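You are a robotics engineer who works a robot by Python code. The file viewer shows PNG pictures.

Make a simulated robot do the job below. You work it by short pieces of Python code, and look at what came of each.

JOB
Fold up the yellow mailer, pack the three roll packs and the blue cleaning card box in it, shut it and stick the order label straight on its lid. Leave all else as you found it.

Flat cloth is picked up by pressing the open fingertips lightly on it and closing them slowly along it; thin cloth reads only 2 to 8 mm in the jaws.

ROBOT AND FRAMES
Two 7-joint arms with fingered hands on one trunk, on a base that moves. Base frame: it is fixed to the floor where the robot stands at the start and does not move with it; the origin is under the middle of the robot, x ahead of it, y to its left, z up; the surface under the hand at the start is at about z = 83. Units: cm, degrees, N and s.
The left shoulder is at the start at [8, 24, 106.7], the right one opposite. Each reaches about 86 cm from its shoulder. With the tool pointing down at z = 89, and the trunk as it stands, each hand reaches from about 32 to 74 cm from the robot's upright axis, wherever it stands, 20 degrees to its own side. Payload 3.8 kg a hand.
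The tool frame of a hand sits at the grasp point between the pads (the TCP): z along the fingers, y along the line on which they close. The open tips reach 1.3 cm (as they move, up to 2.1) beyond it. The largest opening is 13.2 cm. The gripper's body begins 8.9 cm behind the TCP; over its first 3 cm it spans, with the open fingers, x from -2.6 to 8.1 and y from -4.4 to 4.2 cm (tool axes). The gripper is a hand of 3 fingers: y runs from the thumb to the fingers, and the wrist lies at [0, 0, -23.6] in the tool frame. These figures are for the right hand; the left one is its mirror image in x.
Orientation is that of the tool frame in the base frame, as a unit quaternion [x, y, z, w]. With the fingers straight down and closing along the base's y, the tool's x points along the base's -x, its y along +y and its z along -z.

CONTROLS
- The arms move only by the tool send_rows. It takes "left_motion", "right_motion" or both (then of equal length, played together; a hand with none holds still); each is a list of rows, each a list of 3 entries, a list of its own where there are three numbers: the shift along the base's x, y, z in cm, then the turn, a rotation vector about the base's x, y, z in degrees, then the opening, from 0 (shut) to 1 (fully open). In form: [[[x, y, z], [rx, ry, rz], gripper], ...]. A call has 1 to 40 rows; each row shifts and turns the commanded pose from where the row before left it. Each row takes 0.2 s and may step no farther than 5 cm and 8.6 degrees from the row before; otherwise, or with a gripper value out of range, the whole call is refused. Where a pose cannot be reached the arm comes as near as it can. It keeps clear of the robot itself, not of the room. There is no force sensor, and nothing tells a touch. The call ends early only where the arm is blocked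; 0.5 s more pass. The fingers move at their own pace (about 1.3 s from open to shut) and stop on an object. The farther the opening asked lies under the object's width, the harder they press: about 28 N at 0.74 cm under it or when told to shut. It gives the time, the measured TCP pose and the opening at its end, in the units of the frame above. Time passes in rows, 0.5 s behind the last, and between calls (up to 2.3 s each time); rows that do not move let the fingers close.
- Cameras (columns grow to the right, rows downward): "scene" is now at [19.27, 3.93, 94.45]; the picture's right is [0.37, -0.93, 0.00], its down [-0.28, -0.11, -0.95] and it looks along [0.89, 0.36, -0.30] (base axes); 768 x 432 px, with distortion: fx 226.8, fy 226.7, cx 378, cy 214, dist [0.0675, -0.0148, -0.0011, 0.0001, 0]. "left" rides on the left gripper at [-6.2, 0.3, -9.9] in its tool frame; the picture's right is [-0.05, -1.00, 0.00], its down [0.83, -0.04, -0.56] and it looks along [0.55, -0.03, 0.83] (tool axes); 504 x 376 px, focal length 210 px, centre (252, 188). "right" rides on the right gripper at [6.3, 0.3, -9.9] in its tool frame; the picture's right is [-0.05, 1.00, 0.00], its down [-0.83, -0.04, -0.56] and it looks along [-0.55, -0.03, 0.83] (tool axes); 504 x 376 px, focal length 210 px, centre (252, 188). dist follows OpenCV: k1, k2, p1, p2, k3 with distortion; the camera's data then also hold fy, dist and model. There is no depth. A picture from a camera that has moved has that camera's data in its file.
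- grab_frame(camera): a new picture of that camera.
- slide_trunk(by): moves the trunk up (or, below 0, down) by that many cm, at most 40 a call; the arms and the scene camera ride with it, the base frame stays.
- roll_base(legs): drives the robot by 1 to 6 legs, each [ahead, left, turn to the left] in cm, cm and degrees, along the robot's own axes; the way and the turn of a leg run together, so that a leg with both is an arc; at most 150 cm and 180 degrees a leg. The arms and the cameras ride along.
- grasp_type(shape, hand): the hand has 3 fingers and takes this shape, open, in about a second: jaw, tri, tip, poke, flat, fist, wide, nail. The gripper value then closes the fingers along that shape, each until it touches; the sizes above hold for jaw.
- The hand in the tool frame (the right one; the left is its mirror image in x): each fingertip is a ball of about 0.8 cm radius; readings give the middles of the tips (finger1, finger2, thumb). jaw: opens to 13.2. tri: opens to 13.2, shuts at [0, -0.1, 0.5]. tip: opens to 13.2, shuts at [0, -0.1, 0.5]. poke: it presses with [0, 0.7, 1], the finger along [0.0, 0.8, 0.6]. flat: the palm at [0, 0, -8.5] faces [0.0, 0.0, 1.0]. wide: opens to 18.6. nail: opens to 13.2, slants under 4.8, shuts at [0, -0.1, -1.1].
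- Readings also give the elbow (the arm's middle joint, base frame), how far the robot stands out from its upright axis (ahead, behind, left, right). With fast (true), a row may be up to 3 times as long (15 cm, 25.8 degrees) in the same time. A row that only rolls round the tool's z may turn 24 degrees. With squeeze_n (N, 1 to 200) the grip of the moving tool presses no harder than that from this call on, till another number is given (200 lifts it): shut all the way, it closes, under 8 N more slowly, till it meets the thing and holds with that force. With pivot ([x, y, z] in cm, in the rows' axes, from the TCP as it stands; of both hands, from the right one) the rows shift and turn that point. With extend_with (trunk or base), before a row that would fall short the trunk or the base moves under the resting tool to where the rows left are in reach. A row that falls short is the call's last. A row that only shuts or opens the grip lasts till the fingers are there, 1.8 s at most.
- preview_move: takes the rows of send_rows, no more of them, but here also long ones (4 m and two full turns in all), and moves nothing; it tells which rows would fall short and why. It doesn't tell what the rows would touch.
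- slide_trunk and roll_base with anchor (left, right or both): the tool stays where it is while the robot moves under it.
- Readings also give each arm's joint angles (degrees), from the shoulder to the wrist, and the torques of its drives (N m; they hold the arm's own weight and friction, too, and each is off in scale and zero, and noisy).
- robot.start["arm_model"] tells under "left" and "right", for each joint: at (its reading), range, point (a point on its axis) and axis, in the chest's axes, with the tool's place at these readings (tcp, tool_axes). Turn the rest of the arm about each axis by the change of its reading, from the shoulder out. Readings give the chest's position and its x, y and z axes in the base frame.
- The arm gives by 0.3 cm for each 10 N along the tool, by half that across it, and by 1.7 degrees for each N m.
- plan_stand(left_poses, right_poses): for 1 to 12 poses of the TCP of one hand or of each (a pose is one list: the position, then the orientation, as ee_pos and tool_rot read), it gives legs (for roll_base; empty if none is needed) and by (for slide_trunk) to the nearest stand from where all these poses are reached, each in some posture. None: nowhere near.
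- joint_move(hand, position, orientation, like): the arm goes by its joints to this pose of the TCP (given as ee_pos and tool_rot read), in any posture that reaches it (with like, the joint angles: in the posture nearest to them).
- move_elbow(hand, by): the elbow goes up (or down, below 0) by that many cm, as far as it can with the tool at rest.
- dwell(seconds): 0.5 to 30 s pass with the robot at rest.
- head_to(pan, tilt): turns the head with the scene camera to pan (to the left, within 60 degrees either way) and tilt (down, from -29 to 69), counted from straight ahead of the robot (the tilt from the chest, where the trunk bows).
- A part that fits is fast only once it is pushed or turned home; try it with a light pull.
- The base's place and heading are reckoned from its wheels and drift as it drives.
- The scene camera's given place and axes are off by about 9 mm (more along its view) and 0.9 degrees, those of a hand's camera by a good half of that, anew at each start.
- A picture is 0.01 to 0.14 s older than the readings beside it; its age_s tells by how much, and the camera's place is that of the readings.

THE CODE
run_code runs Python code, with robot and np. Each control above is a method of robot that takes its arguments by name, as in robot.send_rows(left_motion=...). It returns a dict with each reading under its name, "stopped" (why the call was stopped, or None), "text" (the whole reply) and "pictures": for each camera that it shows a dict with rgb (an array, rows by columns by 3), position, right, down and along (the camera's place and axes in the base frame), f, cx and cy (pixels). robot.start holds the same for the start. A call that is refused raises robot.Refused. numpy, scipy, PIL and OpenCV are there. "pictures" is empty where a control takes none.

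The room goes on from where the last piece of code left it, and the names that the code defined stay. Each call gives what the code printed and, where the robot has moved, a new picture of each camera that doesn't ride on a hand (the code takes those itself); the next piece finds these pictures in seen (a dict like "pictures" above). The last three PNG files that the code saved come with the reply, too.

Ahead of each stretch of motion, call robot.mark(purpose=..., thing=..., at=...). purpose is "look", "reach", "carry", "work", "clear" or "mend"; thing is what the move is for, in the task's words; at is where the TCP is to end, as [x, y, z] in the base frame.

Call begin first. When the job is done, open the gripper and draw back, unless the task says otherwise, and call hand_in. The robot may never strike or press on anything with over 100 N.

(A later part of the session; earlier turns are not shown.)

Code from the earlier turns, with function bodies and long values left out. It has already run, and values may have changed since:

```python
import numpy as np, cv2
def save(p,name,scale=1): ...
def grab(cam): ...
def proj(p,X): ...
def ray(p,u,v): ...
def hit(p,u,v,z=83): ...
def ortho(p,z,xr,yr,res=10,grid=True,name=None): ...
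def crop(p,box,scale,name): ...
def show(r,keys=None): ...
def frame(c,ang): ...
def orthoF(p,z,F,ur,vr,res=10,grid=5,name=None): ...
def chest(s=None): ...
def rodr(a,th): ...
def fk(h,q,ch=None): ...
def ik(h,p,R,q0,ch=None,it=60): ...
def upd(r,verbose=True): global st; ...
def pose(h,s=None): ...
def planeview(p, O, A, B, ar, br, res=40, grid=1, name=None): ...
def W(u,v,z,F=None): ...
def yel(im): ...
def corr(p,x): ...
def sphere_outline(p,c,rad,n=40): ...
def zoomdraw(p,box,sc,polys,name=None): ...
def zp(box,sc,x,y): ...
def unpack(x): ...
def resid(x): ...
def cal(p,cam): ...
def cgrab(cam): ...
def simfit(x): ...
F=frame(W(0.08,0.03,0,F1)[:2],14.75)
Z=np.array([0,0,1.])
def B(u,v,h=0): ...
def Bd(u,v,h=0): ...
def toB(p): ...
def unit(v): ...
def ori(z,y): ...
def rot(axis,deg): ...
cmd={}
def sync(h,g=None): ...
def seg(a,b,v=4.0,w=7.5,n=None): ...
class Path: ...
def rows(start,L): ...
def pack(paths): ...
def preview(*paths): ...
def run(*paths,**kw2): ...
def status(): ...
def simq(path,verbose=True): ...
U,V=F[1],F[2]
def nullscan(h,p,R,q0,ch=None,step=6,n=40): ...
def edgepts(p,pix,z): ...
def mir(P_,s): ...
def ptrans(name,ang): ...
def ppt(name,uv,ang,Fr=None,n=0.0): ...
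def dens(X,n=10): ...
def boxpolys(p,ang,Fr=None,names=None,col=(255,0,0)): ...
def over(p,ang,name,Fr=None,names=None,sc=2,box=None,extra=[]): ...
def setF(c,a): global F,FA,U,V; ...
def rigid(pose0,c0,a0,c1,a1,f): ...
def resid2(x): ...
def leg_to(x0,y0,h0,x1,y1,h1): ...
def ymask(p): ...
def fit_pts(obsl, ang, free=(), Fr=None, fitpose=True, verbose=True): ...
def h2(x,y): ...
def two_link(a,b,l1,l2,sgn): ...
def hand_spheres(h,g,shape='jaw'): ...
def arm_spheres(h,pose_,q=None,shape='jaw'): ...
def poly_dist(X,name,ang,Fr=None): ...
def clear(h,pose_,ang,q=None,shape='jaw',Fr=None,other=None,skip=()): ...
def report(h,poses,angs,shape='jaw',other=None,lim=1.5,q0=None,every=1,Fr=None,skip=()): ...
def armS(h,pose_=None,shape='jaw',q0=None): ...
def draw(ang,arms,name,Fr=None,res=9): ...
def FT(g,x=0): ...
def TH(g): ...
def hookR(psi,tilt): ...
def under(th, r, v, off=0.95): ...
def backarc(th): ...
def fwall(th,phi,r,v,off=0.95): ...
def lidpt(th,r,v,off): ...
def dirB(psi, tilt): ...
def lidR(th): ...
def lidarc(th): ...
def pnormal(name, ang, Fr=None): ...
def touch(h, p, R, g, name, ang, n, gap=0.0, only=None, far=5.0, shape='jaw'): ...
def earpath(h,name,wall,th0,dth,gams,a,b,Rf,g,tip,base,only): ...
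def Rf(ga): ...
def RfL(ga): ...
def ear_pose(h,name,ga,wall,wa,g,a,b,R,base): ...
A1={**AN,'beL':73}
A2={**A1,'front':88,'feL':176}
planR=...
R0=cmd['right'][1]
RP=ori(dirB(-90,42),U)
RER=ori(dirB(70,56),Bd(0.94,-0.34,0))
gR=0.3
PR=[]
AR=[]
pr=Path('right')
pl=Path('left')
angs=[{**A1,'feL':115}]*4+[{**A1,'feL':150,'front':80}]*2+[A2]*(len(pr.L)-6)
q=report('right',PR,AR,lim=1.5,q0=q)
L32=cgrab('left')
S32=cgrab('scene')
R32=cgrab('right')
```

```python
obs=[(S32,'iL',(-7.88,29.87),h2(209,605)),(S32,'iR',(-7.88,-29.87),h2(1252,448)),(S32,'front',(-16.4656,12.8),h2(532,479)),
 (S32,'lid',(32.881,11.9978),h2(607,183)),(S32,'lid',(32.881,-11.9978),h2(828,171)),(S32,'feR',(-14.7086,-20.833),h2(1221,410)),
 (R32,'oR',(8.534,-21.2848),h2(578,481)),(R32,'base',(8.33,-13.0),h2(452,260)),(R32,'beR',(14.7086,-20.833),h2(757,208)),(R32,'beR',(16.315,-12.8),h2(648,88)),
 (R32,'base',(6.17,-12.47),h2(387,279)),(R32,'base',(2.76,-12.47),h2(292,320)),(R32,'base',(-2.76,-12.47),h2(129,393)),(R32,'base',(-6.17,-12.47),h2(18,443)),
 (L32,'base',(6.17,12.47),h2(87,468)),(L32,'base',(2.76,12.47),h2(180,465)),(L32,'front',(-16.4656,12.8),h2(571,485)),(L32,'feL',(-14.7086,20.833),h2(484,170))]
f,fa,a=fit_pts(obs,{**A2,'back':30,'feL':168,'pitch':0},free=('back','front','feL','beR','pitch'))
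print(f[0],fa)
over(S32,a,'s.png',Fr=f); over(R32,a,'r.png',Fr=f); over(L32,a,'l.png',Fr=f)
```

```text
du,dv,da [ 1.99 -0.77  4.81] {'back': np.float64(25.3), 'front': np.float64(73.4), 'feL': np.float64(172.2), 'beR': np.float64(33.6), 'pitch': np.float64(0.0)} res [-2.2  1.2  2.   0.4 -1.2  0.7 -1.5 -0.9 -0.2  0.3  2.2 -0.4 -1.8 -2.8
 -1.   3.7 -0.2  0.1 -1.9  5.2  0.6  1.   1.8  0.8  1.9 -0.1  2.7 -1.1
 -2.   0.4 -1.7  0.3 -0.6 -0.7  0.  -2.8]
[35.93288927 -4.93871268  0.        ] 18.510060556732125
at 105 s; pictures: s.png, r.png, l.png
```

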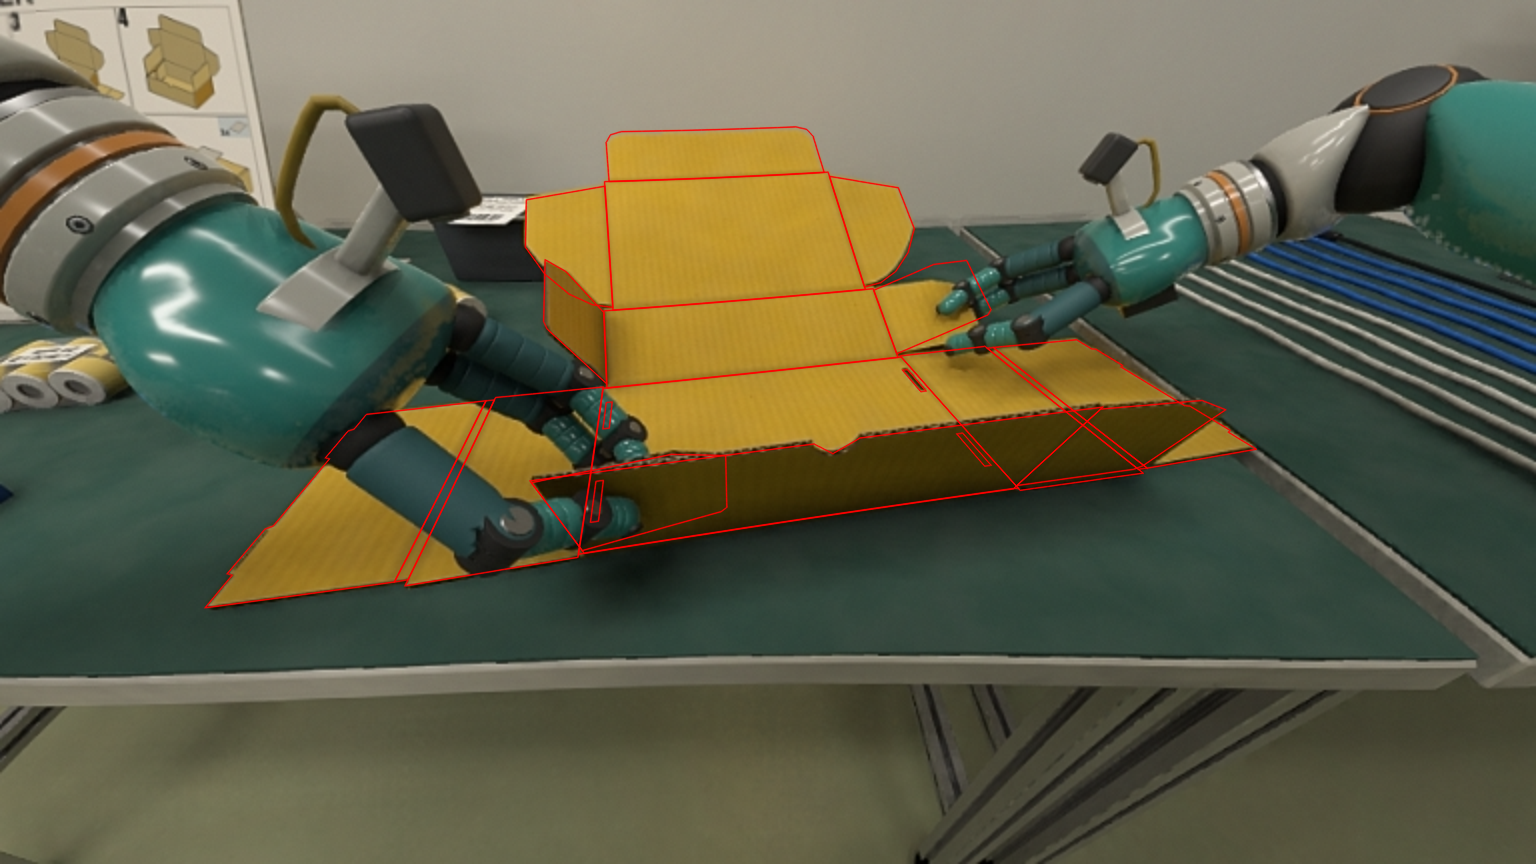

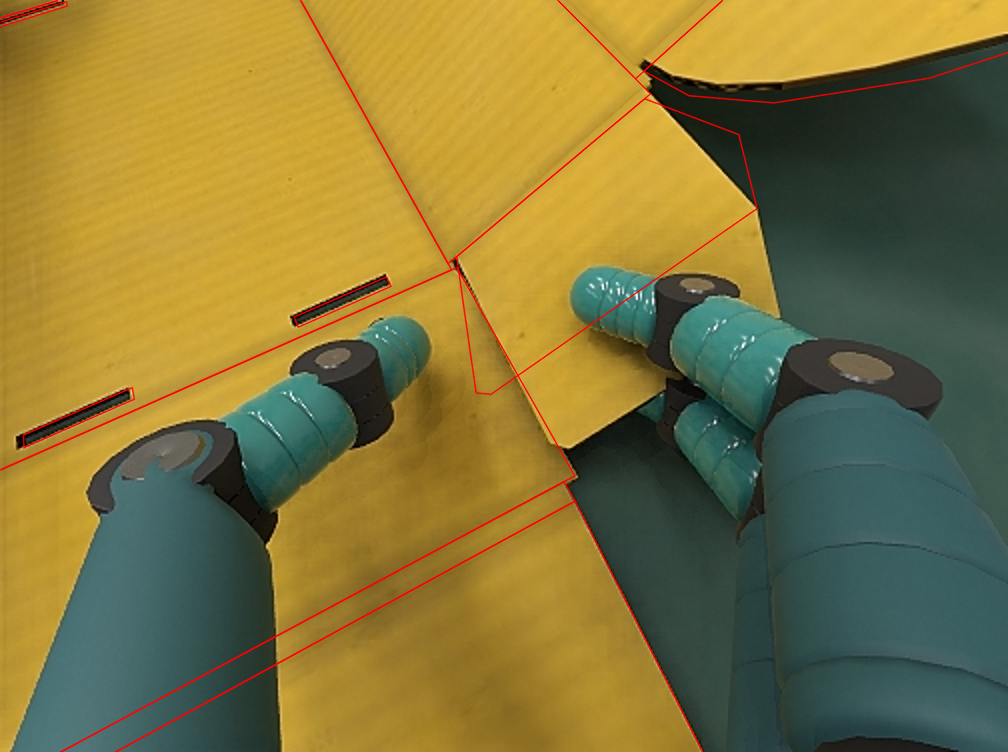

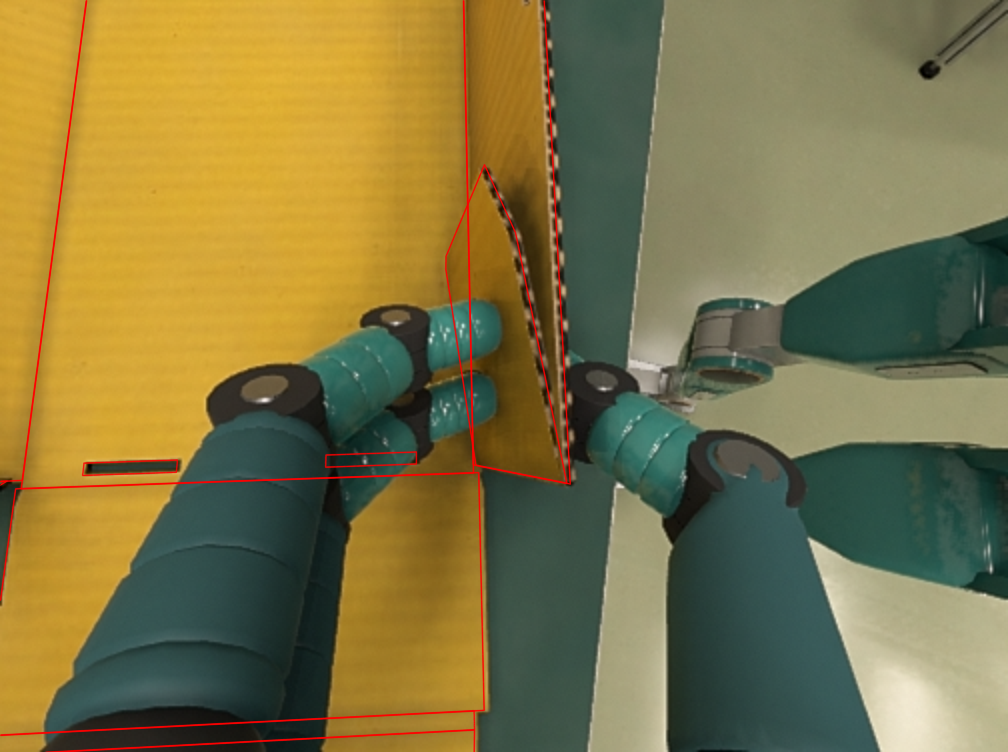

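```python
setF(f[0][:2],fa); A2.update(front=73.4,feL=172,beR=0)
pr=Path('right'); pr.by(Bd(-0.3,-2.2,0.3),n=1); pr.by(Bd(0,-2.2,1.3),n=1); pr.by(Bd(0,-1.2,1.2),n=1)
pl=Path('left'); pl.wait(2); p0,Rl,_=cmd['left']
sh=np.array([-0.6,4.0,0])
pl.by(Z*0.8,n=1)
pl.to(p0+sh+Z*0.8,rot(Z,-10)@Rl,0,n=4); pl.wait(1); pl.by(-Z*0.8,n=2)
pr.wait(len(pl.L)-len(pr.L))
robot.mark(purpose='mend',thing='yellow mailer: free the ear and set the blank square',at=pl.L[-1][0].tolist())
run(pl,pr)
L33=cgrab('left'); S33=cgrab('scene'); R33=cgrab('right')
c=p0+sh+rot(Z,-10)@(F[0]-p0*np.array([1,1,0])); fp=frame(c[:2],fa-10); print(c)
over(L33,A2,'l.png',Fr=fp); over(S33,A2,'s.png',Fr=fp); over(R33,A2,'r.png',Fr=fp)
```

```text
t 108.5 rows 10 stopped: None
  left box [-8.62 14.02  5.18] meas-cmd [0.26 0.03 0.23] drot [-0.2 -0.3  0.2] w 0.91 tips [[-1.27, 0.88, 0.38], [1.26, 0.88, 0.36], [0.03, -1.24, 0.36]] q [41.7, 61.5, -41.8, 116.1, -83.9, 61.2, -137.1]
  right box [  7.66 -23.16   5.41] meas-cmd [-0.03  0.29 -0.15] drot [-0.1  0.  -0.2] w 3.84 tips [[1.18, 2.78, 0.51], [-1.22, 2.62, 0.57], [0.11, -2.81, 0.38]] q [48.9, 37.8, -8.3, 55.9, 92.4, -82.0, 13.2]
[34.02741009 -2.97005633 87.95      ]
at 108 s; pictures: scene, l.png, s.png, r.png
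```

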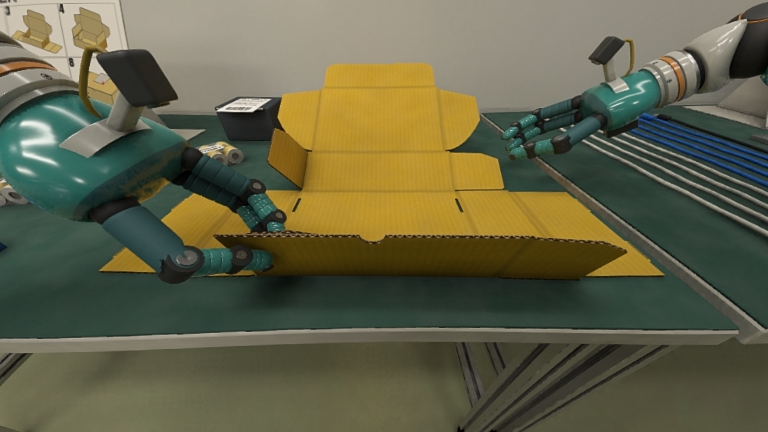

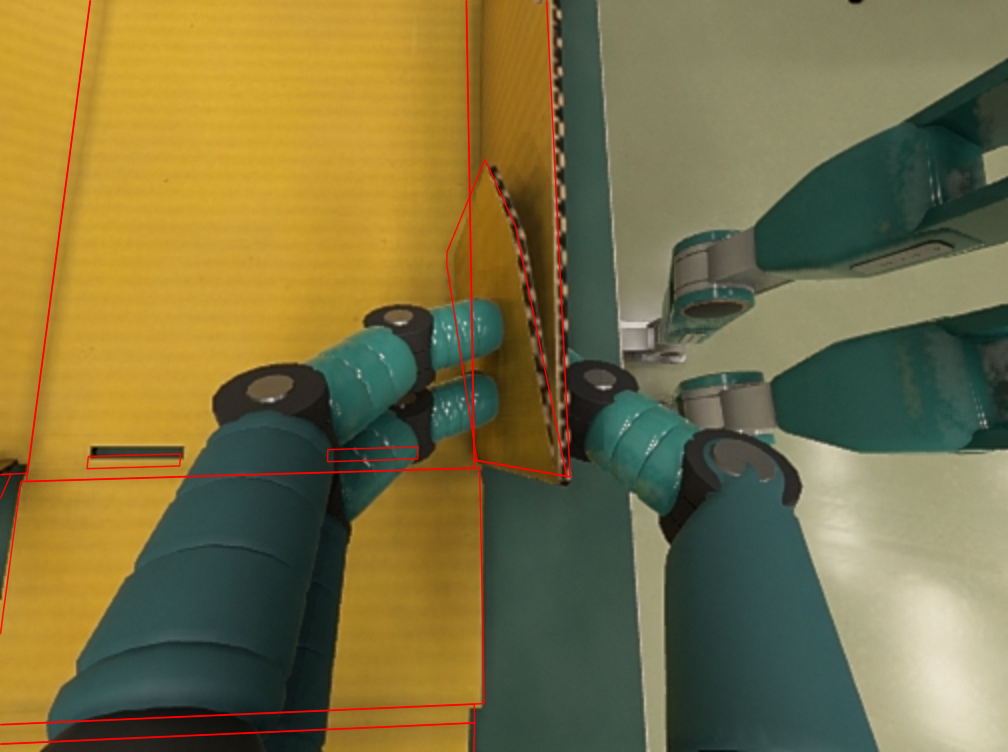

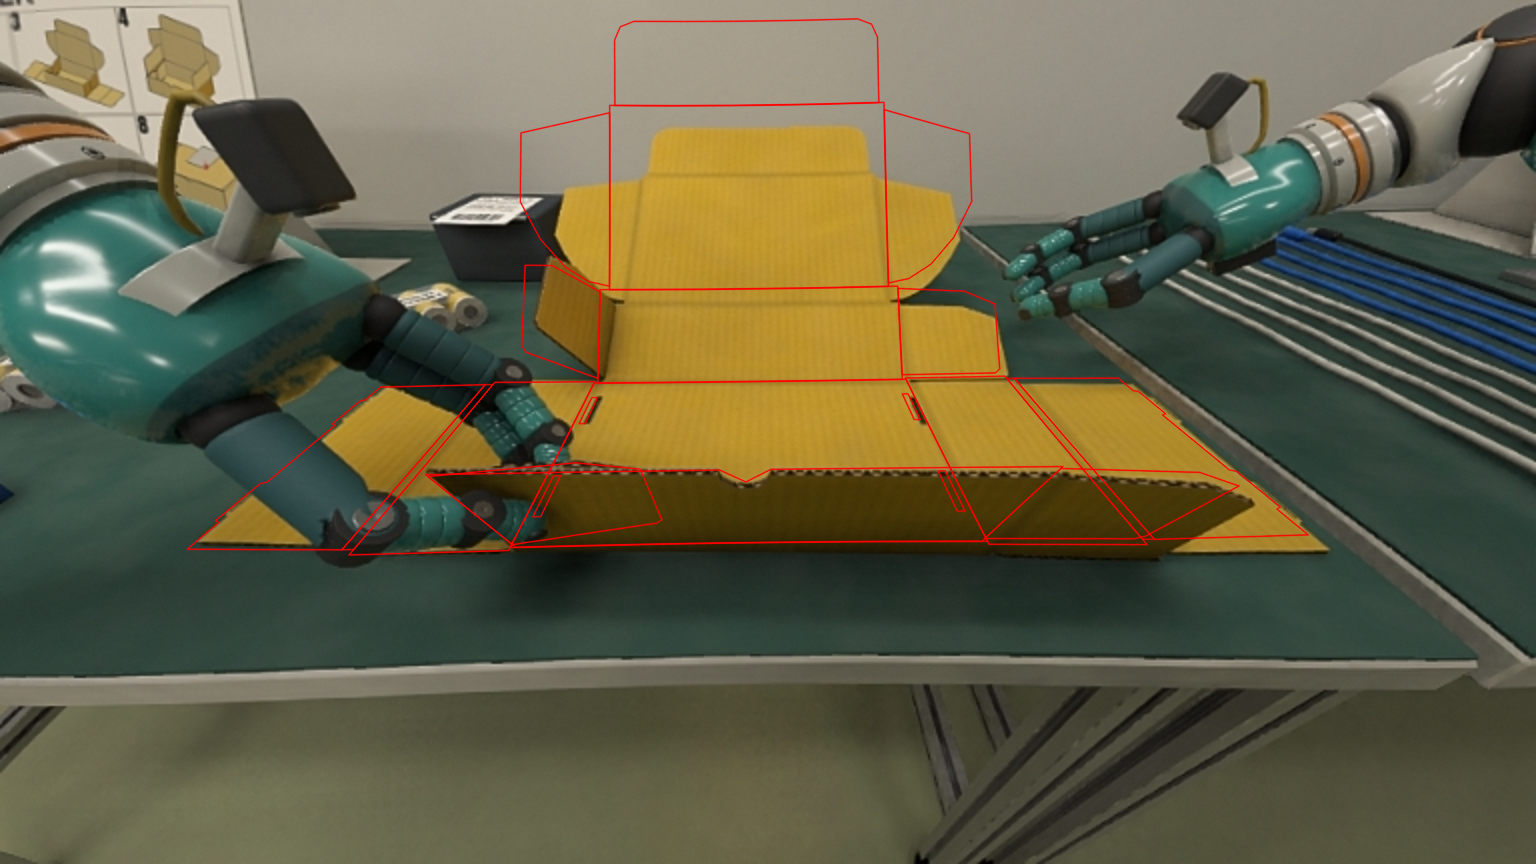

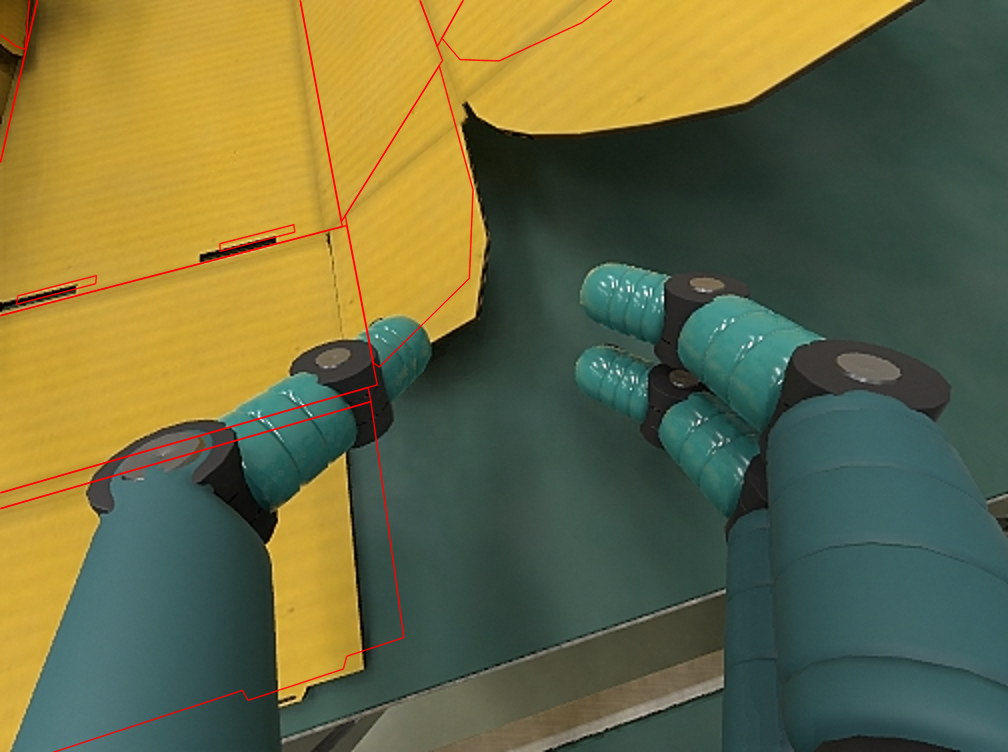

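```python
obs=[(S33,'iL',(-7.88,29.87),h2(198,543)),(S33,'iR',(-7.88,-29.87),h2(1328,550)),(S33,'front',(-16.4656,12.8),h2(426,470)),
 (S33,'lid',(32.881,11.9978),h2(642,177)),(S33,'lid',(32.881,-11.9978),h2(880,175)),(S33,'feR',(-14.7086,-20.833),h2(1252,501)),
 (R33,'iR',(7.88,-29.87),h2(363,668)),(R33,'base',(8.33,-13.0),h2(327,233)),(R33,'beR',(14.7086,-20.833),h2(477,317)),(R33,'beR',(15.9134,-18.3732),h2(487,240)),
 (R33,'base',(6.17,-12.47),h2(276,240)),(R33,'base',(2.76,-12.47),h2(200,257)),(R33,'base',(-2.76,-12.47),h2(76,290)),
 (L33,'base',(6.17,12.47),h2(91,452)),(L33,'base',(2.76,12.47),h2(183,451)),(L33,'front',(-16.4656,12.8),h2(567,484)),(L33,'feL',(-14.7086,20.833),h2(493,167)),
 (S33,'beL',(14.7086,20.833),h2(549,258)),(S33,'beL',(8.85,20.72),h2(537,325))]
f,fa,a=fit_pts(obs,{**A2,'back':25},free=('back','front','feL','beL'),Fr=fp)
setF(f[0][:2],fa); print(F[0],fa); A2=dict(a); status()
over(S33,a,'s.png'); over(R33,a,'r.png')
```

```text
du,dv,da [-0.47 -0.17 -1.69] {'back': np.float64(27.4), 'front': np.float64(74.9), 'feL': np.float64(172.5), 'beL': np.float64(74.6)} res [-2.3 -0.3  1.8  2.8 -1.8  0.7 -0.1 -2.6 -1.9 -2.5  1.6  0.1 -0.1 -1.3
 -1.4  1.6  0.8  0.9  1.9  0.8  0.1 -0.9  0.6 -0.5  0.2 -2.2  0.2  0.2
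  0.   0.7 -1.1 -0.2  0.1 -2.5  0.4 -2.2 -1.1 -2.4]
[33.58844184 -3.20707787  0.        ] 6.824374176585064
  left box [-9.16  9.99  5.18] meas-cmd [0.25 0.08 0.23] drot [-0.2 -0.3  0.2] w 0.91 tips [[-1.27, 0.88, 0.38], [1.26, 0.88, 0.36], [0.03, -1.24, 0.36]] q [41.7, 61.5, -41.8, 116.1, -83.9, 61.2, -137.1]
  right box [ 14.31 -23.13   5.41] meas-cmd [-0.09  0.28 -0.15] drot [-0.1  0.  -0.2] w 3.84 tips [[1.18, 2.78, 0.51], [-1.22, 2.62, 0.57], [0.11, -2.81, 0.38]] q [48.9, 37.8, -8.3, 55.9, 92.4, -82.0, 13.2]
at 108 s; pictures: s.png, r.png
```

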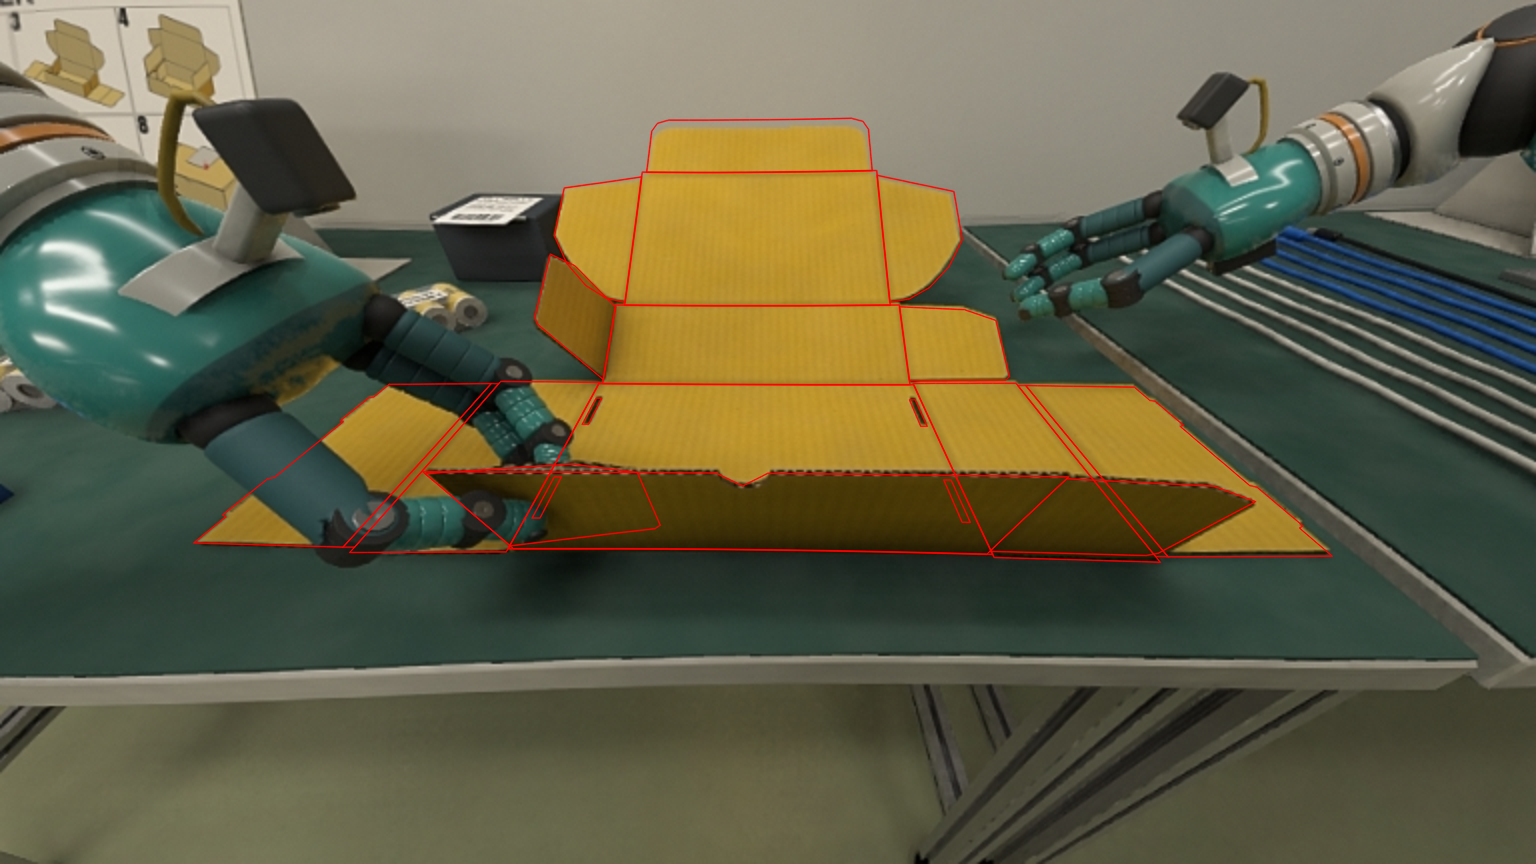

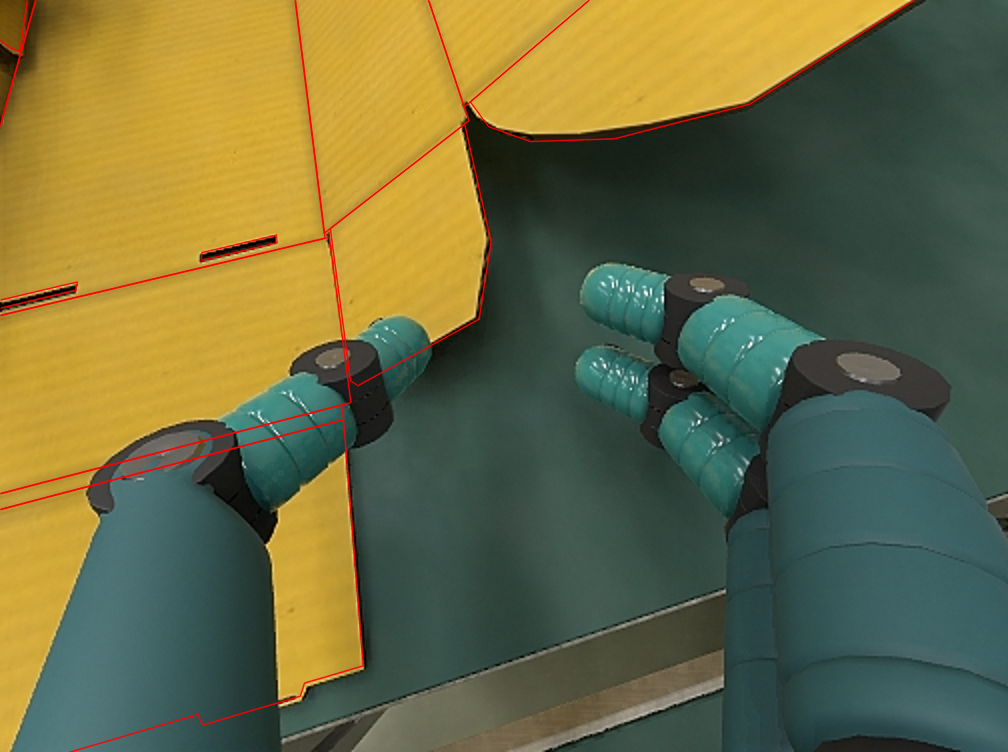

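```python
RER=cmd['right'][1]; print(RER.T@np.array([U,V,Z]).T)
planR=[(0,37,6.7,.55),(0,49,6.1,.5),(12,58,5.7,.42),(28,63,5.4,.35),(45,66,5.2,.3),(62,66,5.0,.3),(80,63,4.9,.3),(97,59,4.8,.3),(115,54,4.6,.3),(132,49,4.5,.3),(148,45,4.4,.3)]
PR=[];AR=[]
for ga,wa,aa,g in planR:
    ps,an=ear_pose('right','beR',ga,'back',wa,g,aa,5.3,RER,A2); PR.append(ps);AR.append(an)
pr=Path('right')
for q_,g in (((17.6,-21.3,3.6),.45),((17.3,-18.6,2.3),.55),((15.6,-18.2,2.3),.55)): pr.to(B(*q_)-RER@FT(g,0),RER,g,n=1)
for ps in PR: pr.to(*ps,n=1)
angs=[A2]*3+AR
q=report('right',pr.L,angs,other=armS('left',cmd['left']),lim=1.5)
for ps in pr.L: print(toB(ps[0]+ps[1]@FT(ps[2],1.2)).round(1),toB(ps[0]+ps[1]@FT(ps[2],-1.2)).round(1),toB(ps[0]+ps[1]@TH(ps[2])).round(1))
```

```text
[[ 1.25892907e-01  5.44838088e-01  8.29037052e-01]
 [ 9.74016588e-01 -2.26474773e-01  9.29153325e-04]
 [ 1.88262217e-01  8.07378867e-01 -5.59192903e-01]]
0 [ 13.8 -20.8   3.9] q [47, 36, -9, 59, 91, -79, 15]  {'beR': (1.36, 'thd')}
1 [ 12.8 -18.    2.6] q [45, 34, -11, 63, 89, -76, 17]  {'beR': (0.93, 'thd'), 'oR': (1.27, 'thd'), 'table': (0.51, 'f2d')}
2 [ 11.1 -17.6   2.6] q [41, 34, -10, 70, 89, -76, 20]  {'beR': (-0.24, 'f1d'), 'oR': (1.27, 'thd'), 'table': (0.51, 'f2d')}
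3 [ 10.4 -17.5   2.9] q [40, 35, -10, 73, 89, -76, 22]  {'beR': (0.0, 'f1d'), 'table': (0.88, 'f2d')}
4 [  9.5 -17.6   4. ] q [39, 36, -10, 77, 89, -76, 25]  {'beR': (0.0, 'f1d')}
5 [  8.1 -17.9   5.1] q [36, 37, -9, 82, 89, -76, 28]  {'beR': (0.0, 'f1d')}
6 [  6.7 -17.9   5.8] q [34, 38, -8, 86, 90, -76, 30]  {'beR': (-0.0, 'f1d')}
7 [  5.3 -17.5   6.3] q [32, 39, -8, 91, 89, -76, 33]  {'beR': (-0.0, 'f1d')}
8 [  4.  -16.6   6.6] q [31, 39, -8, 95, 88, -75, 35]  {'beR': (0.0, 'f1d')}
9 [  3.3 -15.2   7.1] q [30, 38, -9, 98, 87, -75, 38]  {'beR': (0.0, 'f1d')}
10 [  3.3 -13.5   7.4] q [31, 37, -10, 99, 85, -74, 40]  {'beR': (-0.0, 'f1d')}
11 [  3.8 -11.6   7.4] q [33, 36, -12, 98, 83, -73, 42]  {'beR': (-0.0, 'f1d')}
12 [ 4.9 -9.9  7. ] q [35, 34, -14, 96, 82, -72, 42]  {'beR': (-0.0, 'f1d')}
13 [ 5.9 -8.7  6.3] q [37, 32, -15, 93, 81, -71, 41]  {'beR': (-0.0, 'f2d')}
[ 17.8 -20.6   4.6] [ 17.4 -22.    2.6] [ 10.1 -19.6   3.6]
[ 17.5 -17.9   3.3] [ 17.1 -19.3   1.3] [  8.6 -16.6   2.3]
[ 15.8 -17.5   3.3] [ 15.4 -18.9   1.3] [  6.9 -16.2   2.3]
[ 15.  -17.4   3.7] [ 14.7 -18.8   1.7] [  6.1 -16.1   2.7]
[ 13.8 -17.4   4.7] [ 13.5 -18.8   2.7] [  5.6 -16.3   3.7]
[ 11.9 -17.7   5.8] [ 11.5 -19.    3.8] [  4.6 -16.7   4.9]
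[ 10.  -17.6   6.5] [  9.7 -18.9   4.5] [  3.7 -16.8   5.5]
[  8.3 -17.1   7. ] [  8.  -18.4   5. ] [  2.6 -16.5   6. ]
[  7.  -16.2   7.4] [  6.7 -17.5   5.4] [  1.3 -15.6   6.4]
[  6.3 -14.8   7.8] [  6.  -16.1   5.8] [  0.7 -14.2   6.8]
[  6.3 -13.1   8.1] [  6.  -14.4   6.1] [  0.6 -12.5   7.2]
[  6.8 -11.2   8.1] [  6.5 -12.5   6.1] [  1.1 -10.6   7.1]
[ 7.9 -9.5  7.7] [  7.6 -10.8   5.7] [ 2.2 -8.9  6.7]
[ 8.9 -8.3  7. ] [ 8.6 -9.6  5. ] [ 3.2 -7.7  6. ]
at 108 s; pictures: none, as the robot has not moved
```

```python
for i in (1,2): pr.L[i]=(pr.L[i][0]-0.15*Z,)+tuple(pr.L[i][1:])
robot.mark(purpose='work',thing='rear-right ear of the yellow mailer',at=pr.L[-1][0].tolist())
run(pr)
S34=cgrab('scene'); R34=cgrab('right')
over(S34,AR[-1],'s.png'); over(R34,AR[-1],'r.png')
```

```text
t 111.7 rows 14 stopped: None
  left box [-9.11  9.98  5.16] meas-cmd [0.3  0.08 0.21] drot [-0.1 -0.4  0.2] w 0.85 tips [[-1.27, 0.88, 0.38], [1.2, 0.68, 0.23], [0.03, -1.24, 0.36]] q [41.7, 61.5, -41.8, 116.2, -84.1, 61.1, -136.9]
  right box [ 5.86 -8.6   6.23] meas-cmd [-0.04  0.09 -0.07] drot [-0.1  0.  -0.2] w 3.83 tips [[1.19, 2.77, 0.62], [-1.26, 2.79, 0.45], [-0.02, -2.88, 0.53]] q [37.1, 32.9, -16.2, 92.8, 81.4, -69.9, 41.4]
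at 112 s; pictures: scene, s.png, r.png
```

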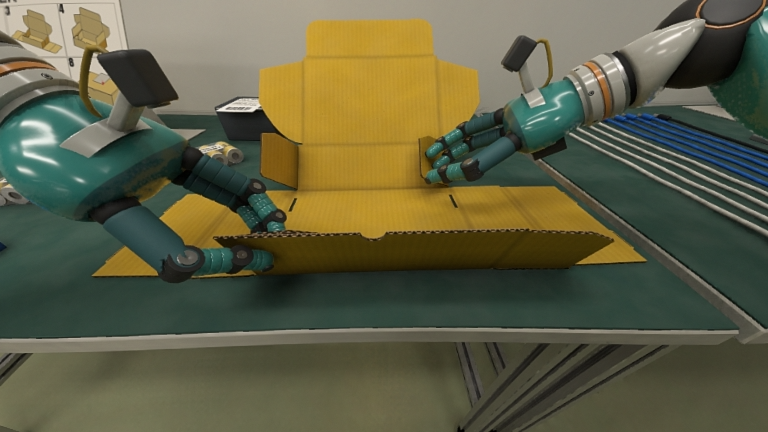

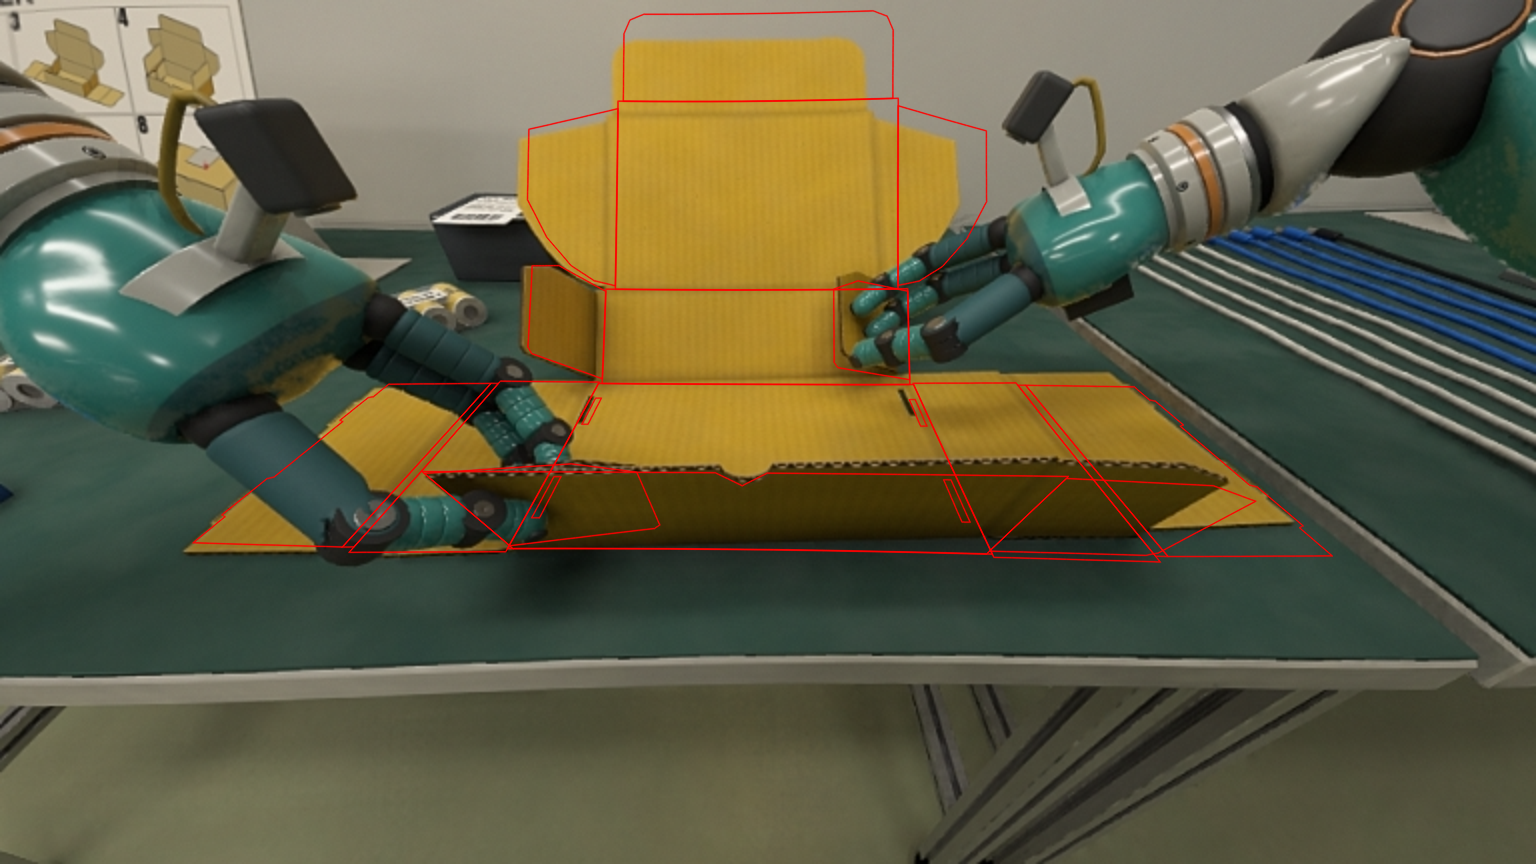

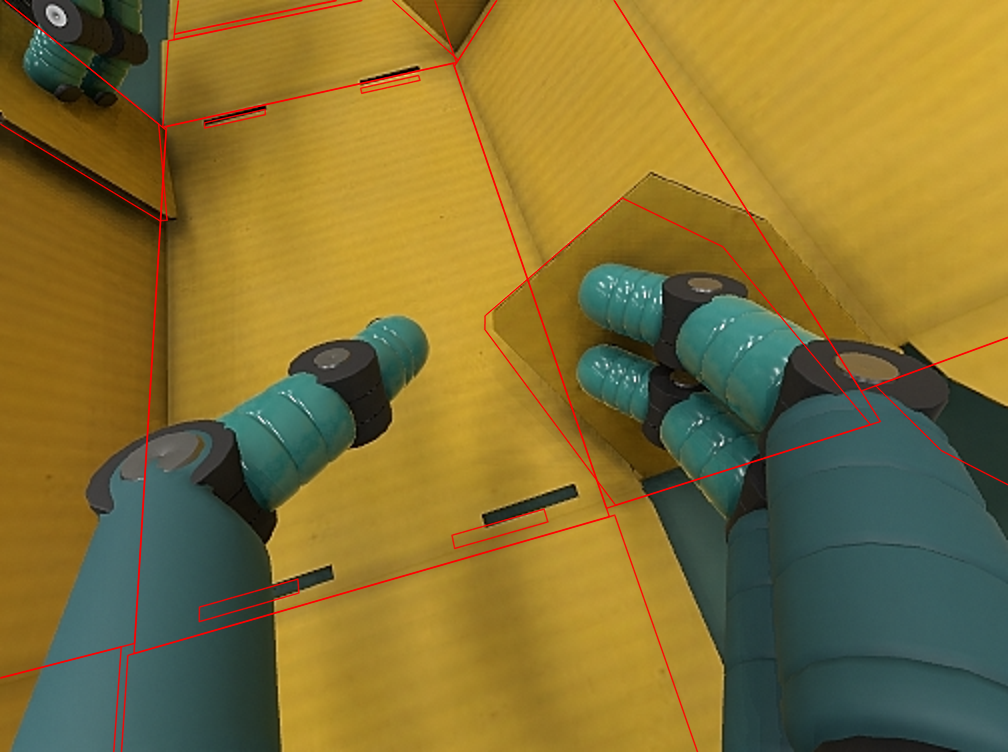

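```python
obs=[(S34,'iL',(-7.88,29.87),h2(185,551)),(S34,'iR',(-7.88,-29.87),h2(1293,522)),(S34,'front',(-16.4656,12.8),h2(430,473)),
 (S34,'lid',(32.881,11.9978),h2(606,115)),(S34,'lid',(32.881,-11.9978),h2(874,112)),(S34,'feR',(-14.7086,-20.833),h2(1227,482)),
 (R34,'base',(8.33,-13.0),h2(643,482)),(R34,'beR',(14.7086,-20.833),h2(651,173)),(R34,'beR',(15.9134,-18.3732),h2(767,218)),(R34,'beR',(8.85,-20.72),h2(494,322)),
 (R34,'base',(6.17,-12.47),h2(576,490)),(R34,'base',(2.76,-12.47),h2(483,520)),(R34,'base',(-2.76,-12.47),h2(332,572)),
 (R34,'base',(6.17,12.47),h2(418,69)),(R34,'base',(2.76,12.47),h2(360,81)),(R34,'base',(-2.76,12.47),h2(265,108)),(R34,'base',(-6.17,12.47),h2(205,122))]
f,fa,a=fit_pts(obs,{**A2,'back':43,'beR':140},free=('back','front','beR'))
print(f[0],fa)
```

```text
du,dv,da [0.71 0.28 2.69] {'back': np.float64(41.9), 'front': np.float64(73.5), 'beR': np.float64(135.0)} res [-1.6  1.   0.9  0.4 -1.5  0.1  0.1 -0.8 -0.4 -0.9  0.6 -3.7 -3.8  1.2
  3.   0.2 -0.1  1.2 -0.8 -2.7 -0.8 -0.5  1.1 -0.5  1.2 -1.1  0.5  1.
  0.9  2.3  0.9  0.8  0.8  1.4]
[34.25689817 -2.84027844  0.        ] 9.518835461202656
at 112 s; pictures: none, as the robot has not moved
```

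```python
setF(f[0][:2],fa-0.7); A2=dict(a); A3={**A2,'beR':73}
def RfR(ga):
    t=np.clip(ga/140,0,1); psi=74+24*t
    return ori(dirB(psi,55),Bd(np.sin(np.radians(psi)),-np.cos(np.radians(psi)),0))
gams=[0,15,30,45,60,75,90,105,120,135,148]
PF,AF=earpath('right','feR','front',73.5,0,gams,4.9,4.9,RfR,0.05,np.array([0,0,1.0]),A3,None)
pr=Path('right'); print(toB(cmd['right'][0]))
pr.by(Bd(0.9,0.8,-0.5),n=1)
pr.to(B(3.6,-11.6,7.1),RER,0.25,n=1)
pr.curve([B(1.5,-17,8.0),B(-3,-24.5,8.8),B(-13,-28,8.2),B(-17.5,-22,5.2),PF[0][0]+Bd(-0.7,-0.3,0)],PF[0][1],0.05,v=3.8)
n1=len(pr.L)
for ps in PF[1:]: pr.to(*ps,n=1)
angs=[{**A3,'beR':145},{**A3,'beR':115}]+[A3]*(n1-2)+AF[1:]
q=report('right',pr.L,angs,other=armS('left',cmd['left']),lim=1.6)
pl=Path('left'); pl.by(Bd(0.08,0,-0.3),n=2); pl.wait(len(pr.L)-2)
preview(pl,pr)
```

```text
[ 4.87574296 -9.15501219  6.29886722]
0 [ 5.8 -8.4  5.8] q [39, 32, -17, 90, 81, -70, 40]  {'beR': (-0.44, 'f2d')}
1 [  3.6 -11.6   7.1] q [35, 36, -14, 96, 84, -72, 41]  {'beR': (0.5, 'f1d')}
2 [  2.1 -14.8   7.6] q [31, 39, -10, 99, 87, -73, 40]  {'beR': (-0.37, 'f2d')}
3 [  0.  -17.8   7.9] q [27, 43, -7, 102, 90, -75, 39]  {}
4 [ -2.5 -20.4   8. ] q [22, 45, -3, 105, 93, -75, 37]  {}
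5 [ -5.4 -22.4   8. ] q [15, 48, 1, 110, 96, -76, 36]  {}
6 [ -8.8 -23.7   7.6] q [8, 49, 5, 114, 97, -75, 35]  {'feR': (1.34, 'thd')}
7 [-12.3 -23.7   6.8] q [1, 49, 7, 120, 97, -74, 34]  {}
8 [-15.1 -21.9   5.5] q [-4, 47, 6, 125, 94, -72, 35]  {}
9 [-14.8 -18.8   4.3] q [-2, 45, 1, 126, 88, -70, 39]  {'feR': (0.73, 'f1m')}
10 [-11.9 -19.2   4.9] q [5, 46, -1, 120, 91, -72, 37]  {'feR': (0.01, 'f1m')}
11 [ -9.7 -19.2   5.5] q [11, 46, -2, 116, 93, -75, 35]  {'feR': (0.0, 'f1d')}
12 [ -8.  -18.6   6. ] q [16, 45, -4, 111, 95, -77, 34]  {'feR': (-0.0, 'f1d')}
13 [ -6.7 -17.7   6.4] q [20, 45, -7, 108, 95, -79, 32]  {'feR': (-0.0, 'f1d')}
14 [ -5.6 -16.4   6.7] q [24, 44, -9, 105, 96, -80, 31]  {'feR': (0.0, 'f1d')}
15 [ -5.  -14.9   6.9] q [28, 42, -11, 103, 95, -81, 31]  {'feR': (0.0, 'f1d')}
16 [ -4.9 -13.3   6.9] q [30, 41, -13, 102, 95, -82, 30]  {'feR': (-0.0, 'f1d')}
17 [ -5.1 -12.1   6.8] q [32, 40, -15, 101, 95, -83, 29]  {'feR': (-0.0, 'thd')}
18 [ -5.4 -11.1   6.7] q [33, 39, -16, 100, 96, -84, 28]  {'front': (1.55, 'thm'), 'feR': (0.0, 'thd')}
19 [ -5.9 -10.3   6.6] q [33, 38, -17, 100, 95, -84, 28]  {'front': (0.79, 'thm'), 'feR': (-0.0, 'thd')}
20 rows: every row is in reach
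left fingertips at the last pose, as now bent (base frame): [[24.1, 4.5, 88.1], [23.9, 6.4, 86.7], [22.1, 5.3, 87.4]]
right fingertips at the last pose, as now bent (base frame): [[32.3, -11.9, 90.2], [32.8, -13.2, 88.2], [27.1, -14.2, 89.2]]
at 112 s; pictures: scene
```

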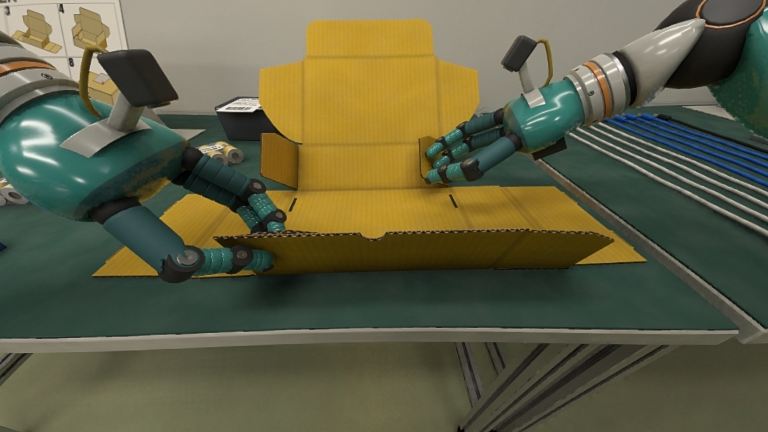

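```python
robot.mark(purpose='work',thing='front-right ear of the yellow mailer',at=pr.L[-1][0].tolist())
run(pl,pr)
S35=cgrab('scene'); R35=cgrab('right')
over(S35,AF[-1],'s.png'); over(R35,AF[-1],'r.png')
```

```text
t 116.9 rows 20 stopped: None
  left box [-9.32 10.01  5.  ] meas-cmd [0.37 0.04 0.35] drot [-0.1 -0.4  0.2] w 0.84 tips [[-1.27, 0.88, 0.38], [1.2, 0.68, 0.23], [0.03, -1.24, 0.36]] q [41.7, 61.4, -41.8, 116.0, -84.0, 61.0, -137.2]
  right box [ -5.84 -10.06   6.46] meas-cmd [ 0.02  0.22 -0.14] drot [-0.2 -0.3 -0.4] w 0.59 tips [[1.21, 1.09, 0.48], [-1.19, 1.08, 0.57], [0.01, -1.14, 0.46]] q [33.1, 37.9, -16.7, 100.7, 94.4, -83.9, 28.7]
at 117 s; pictures: scene, s.png, r.png
```

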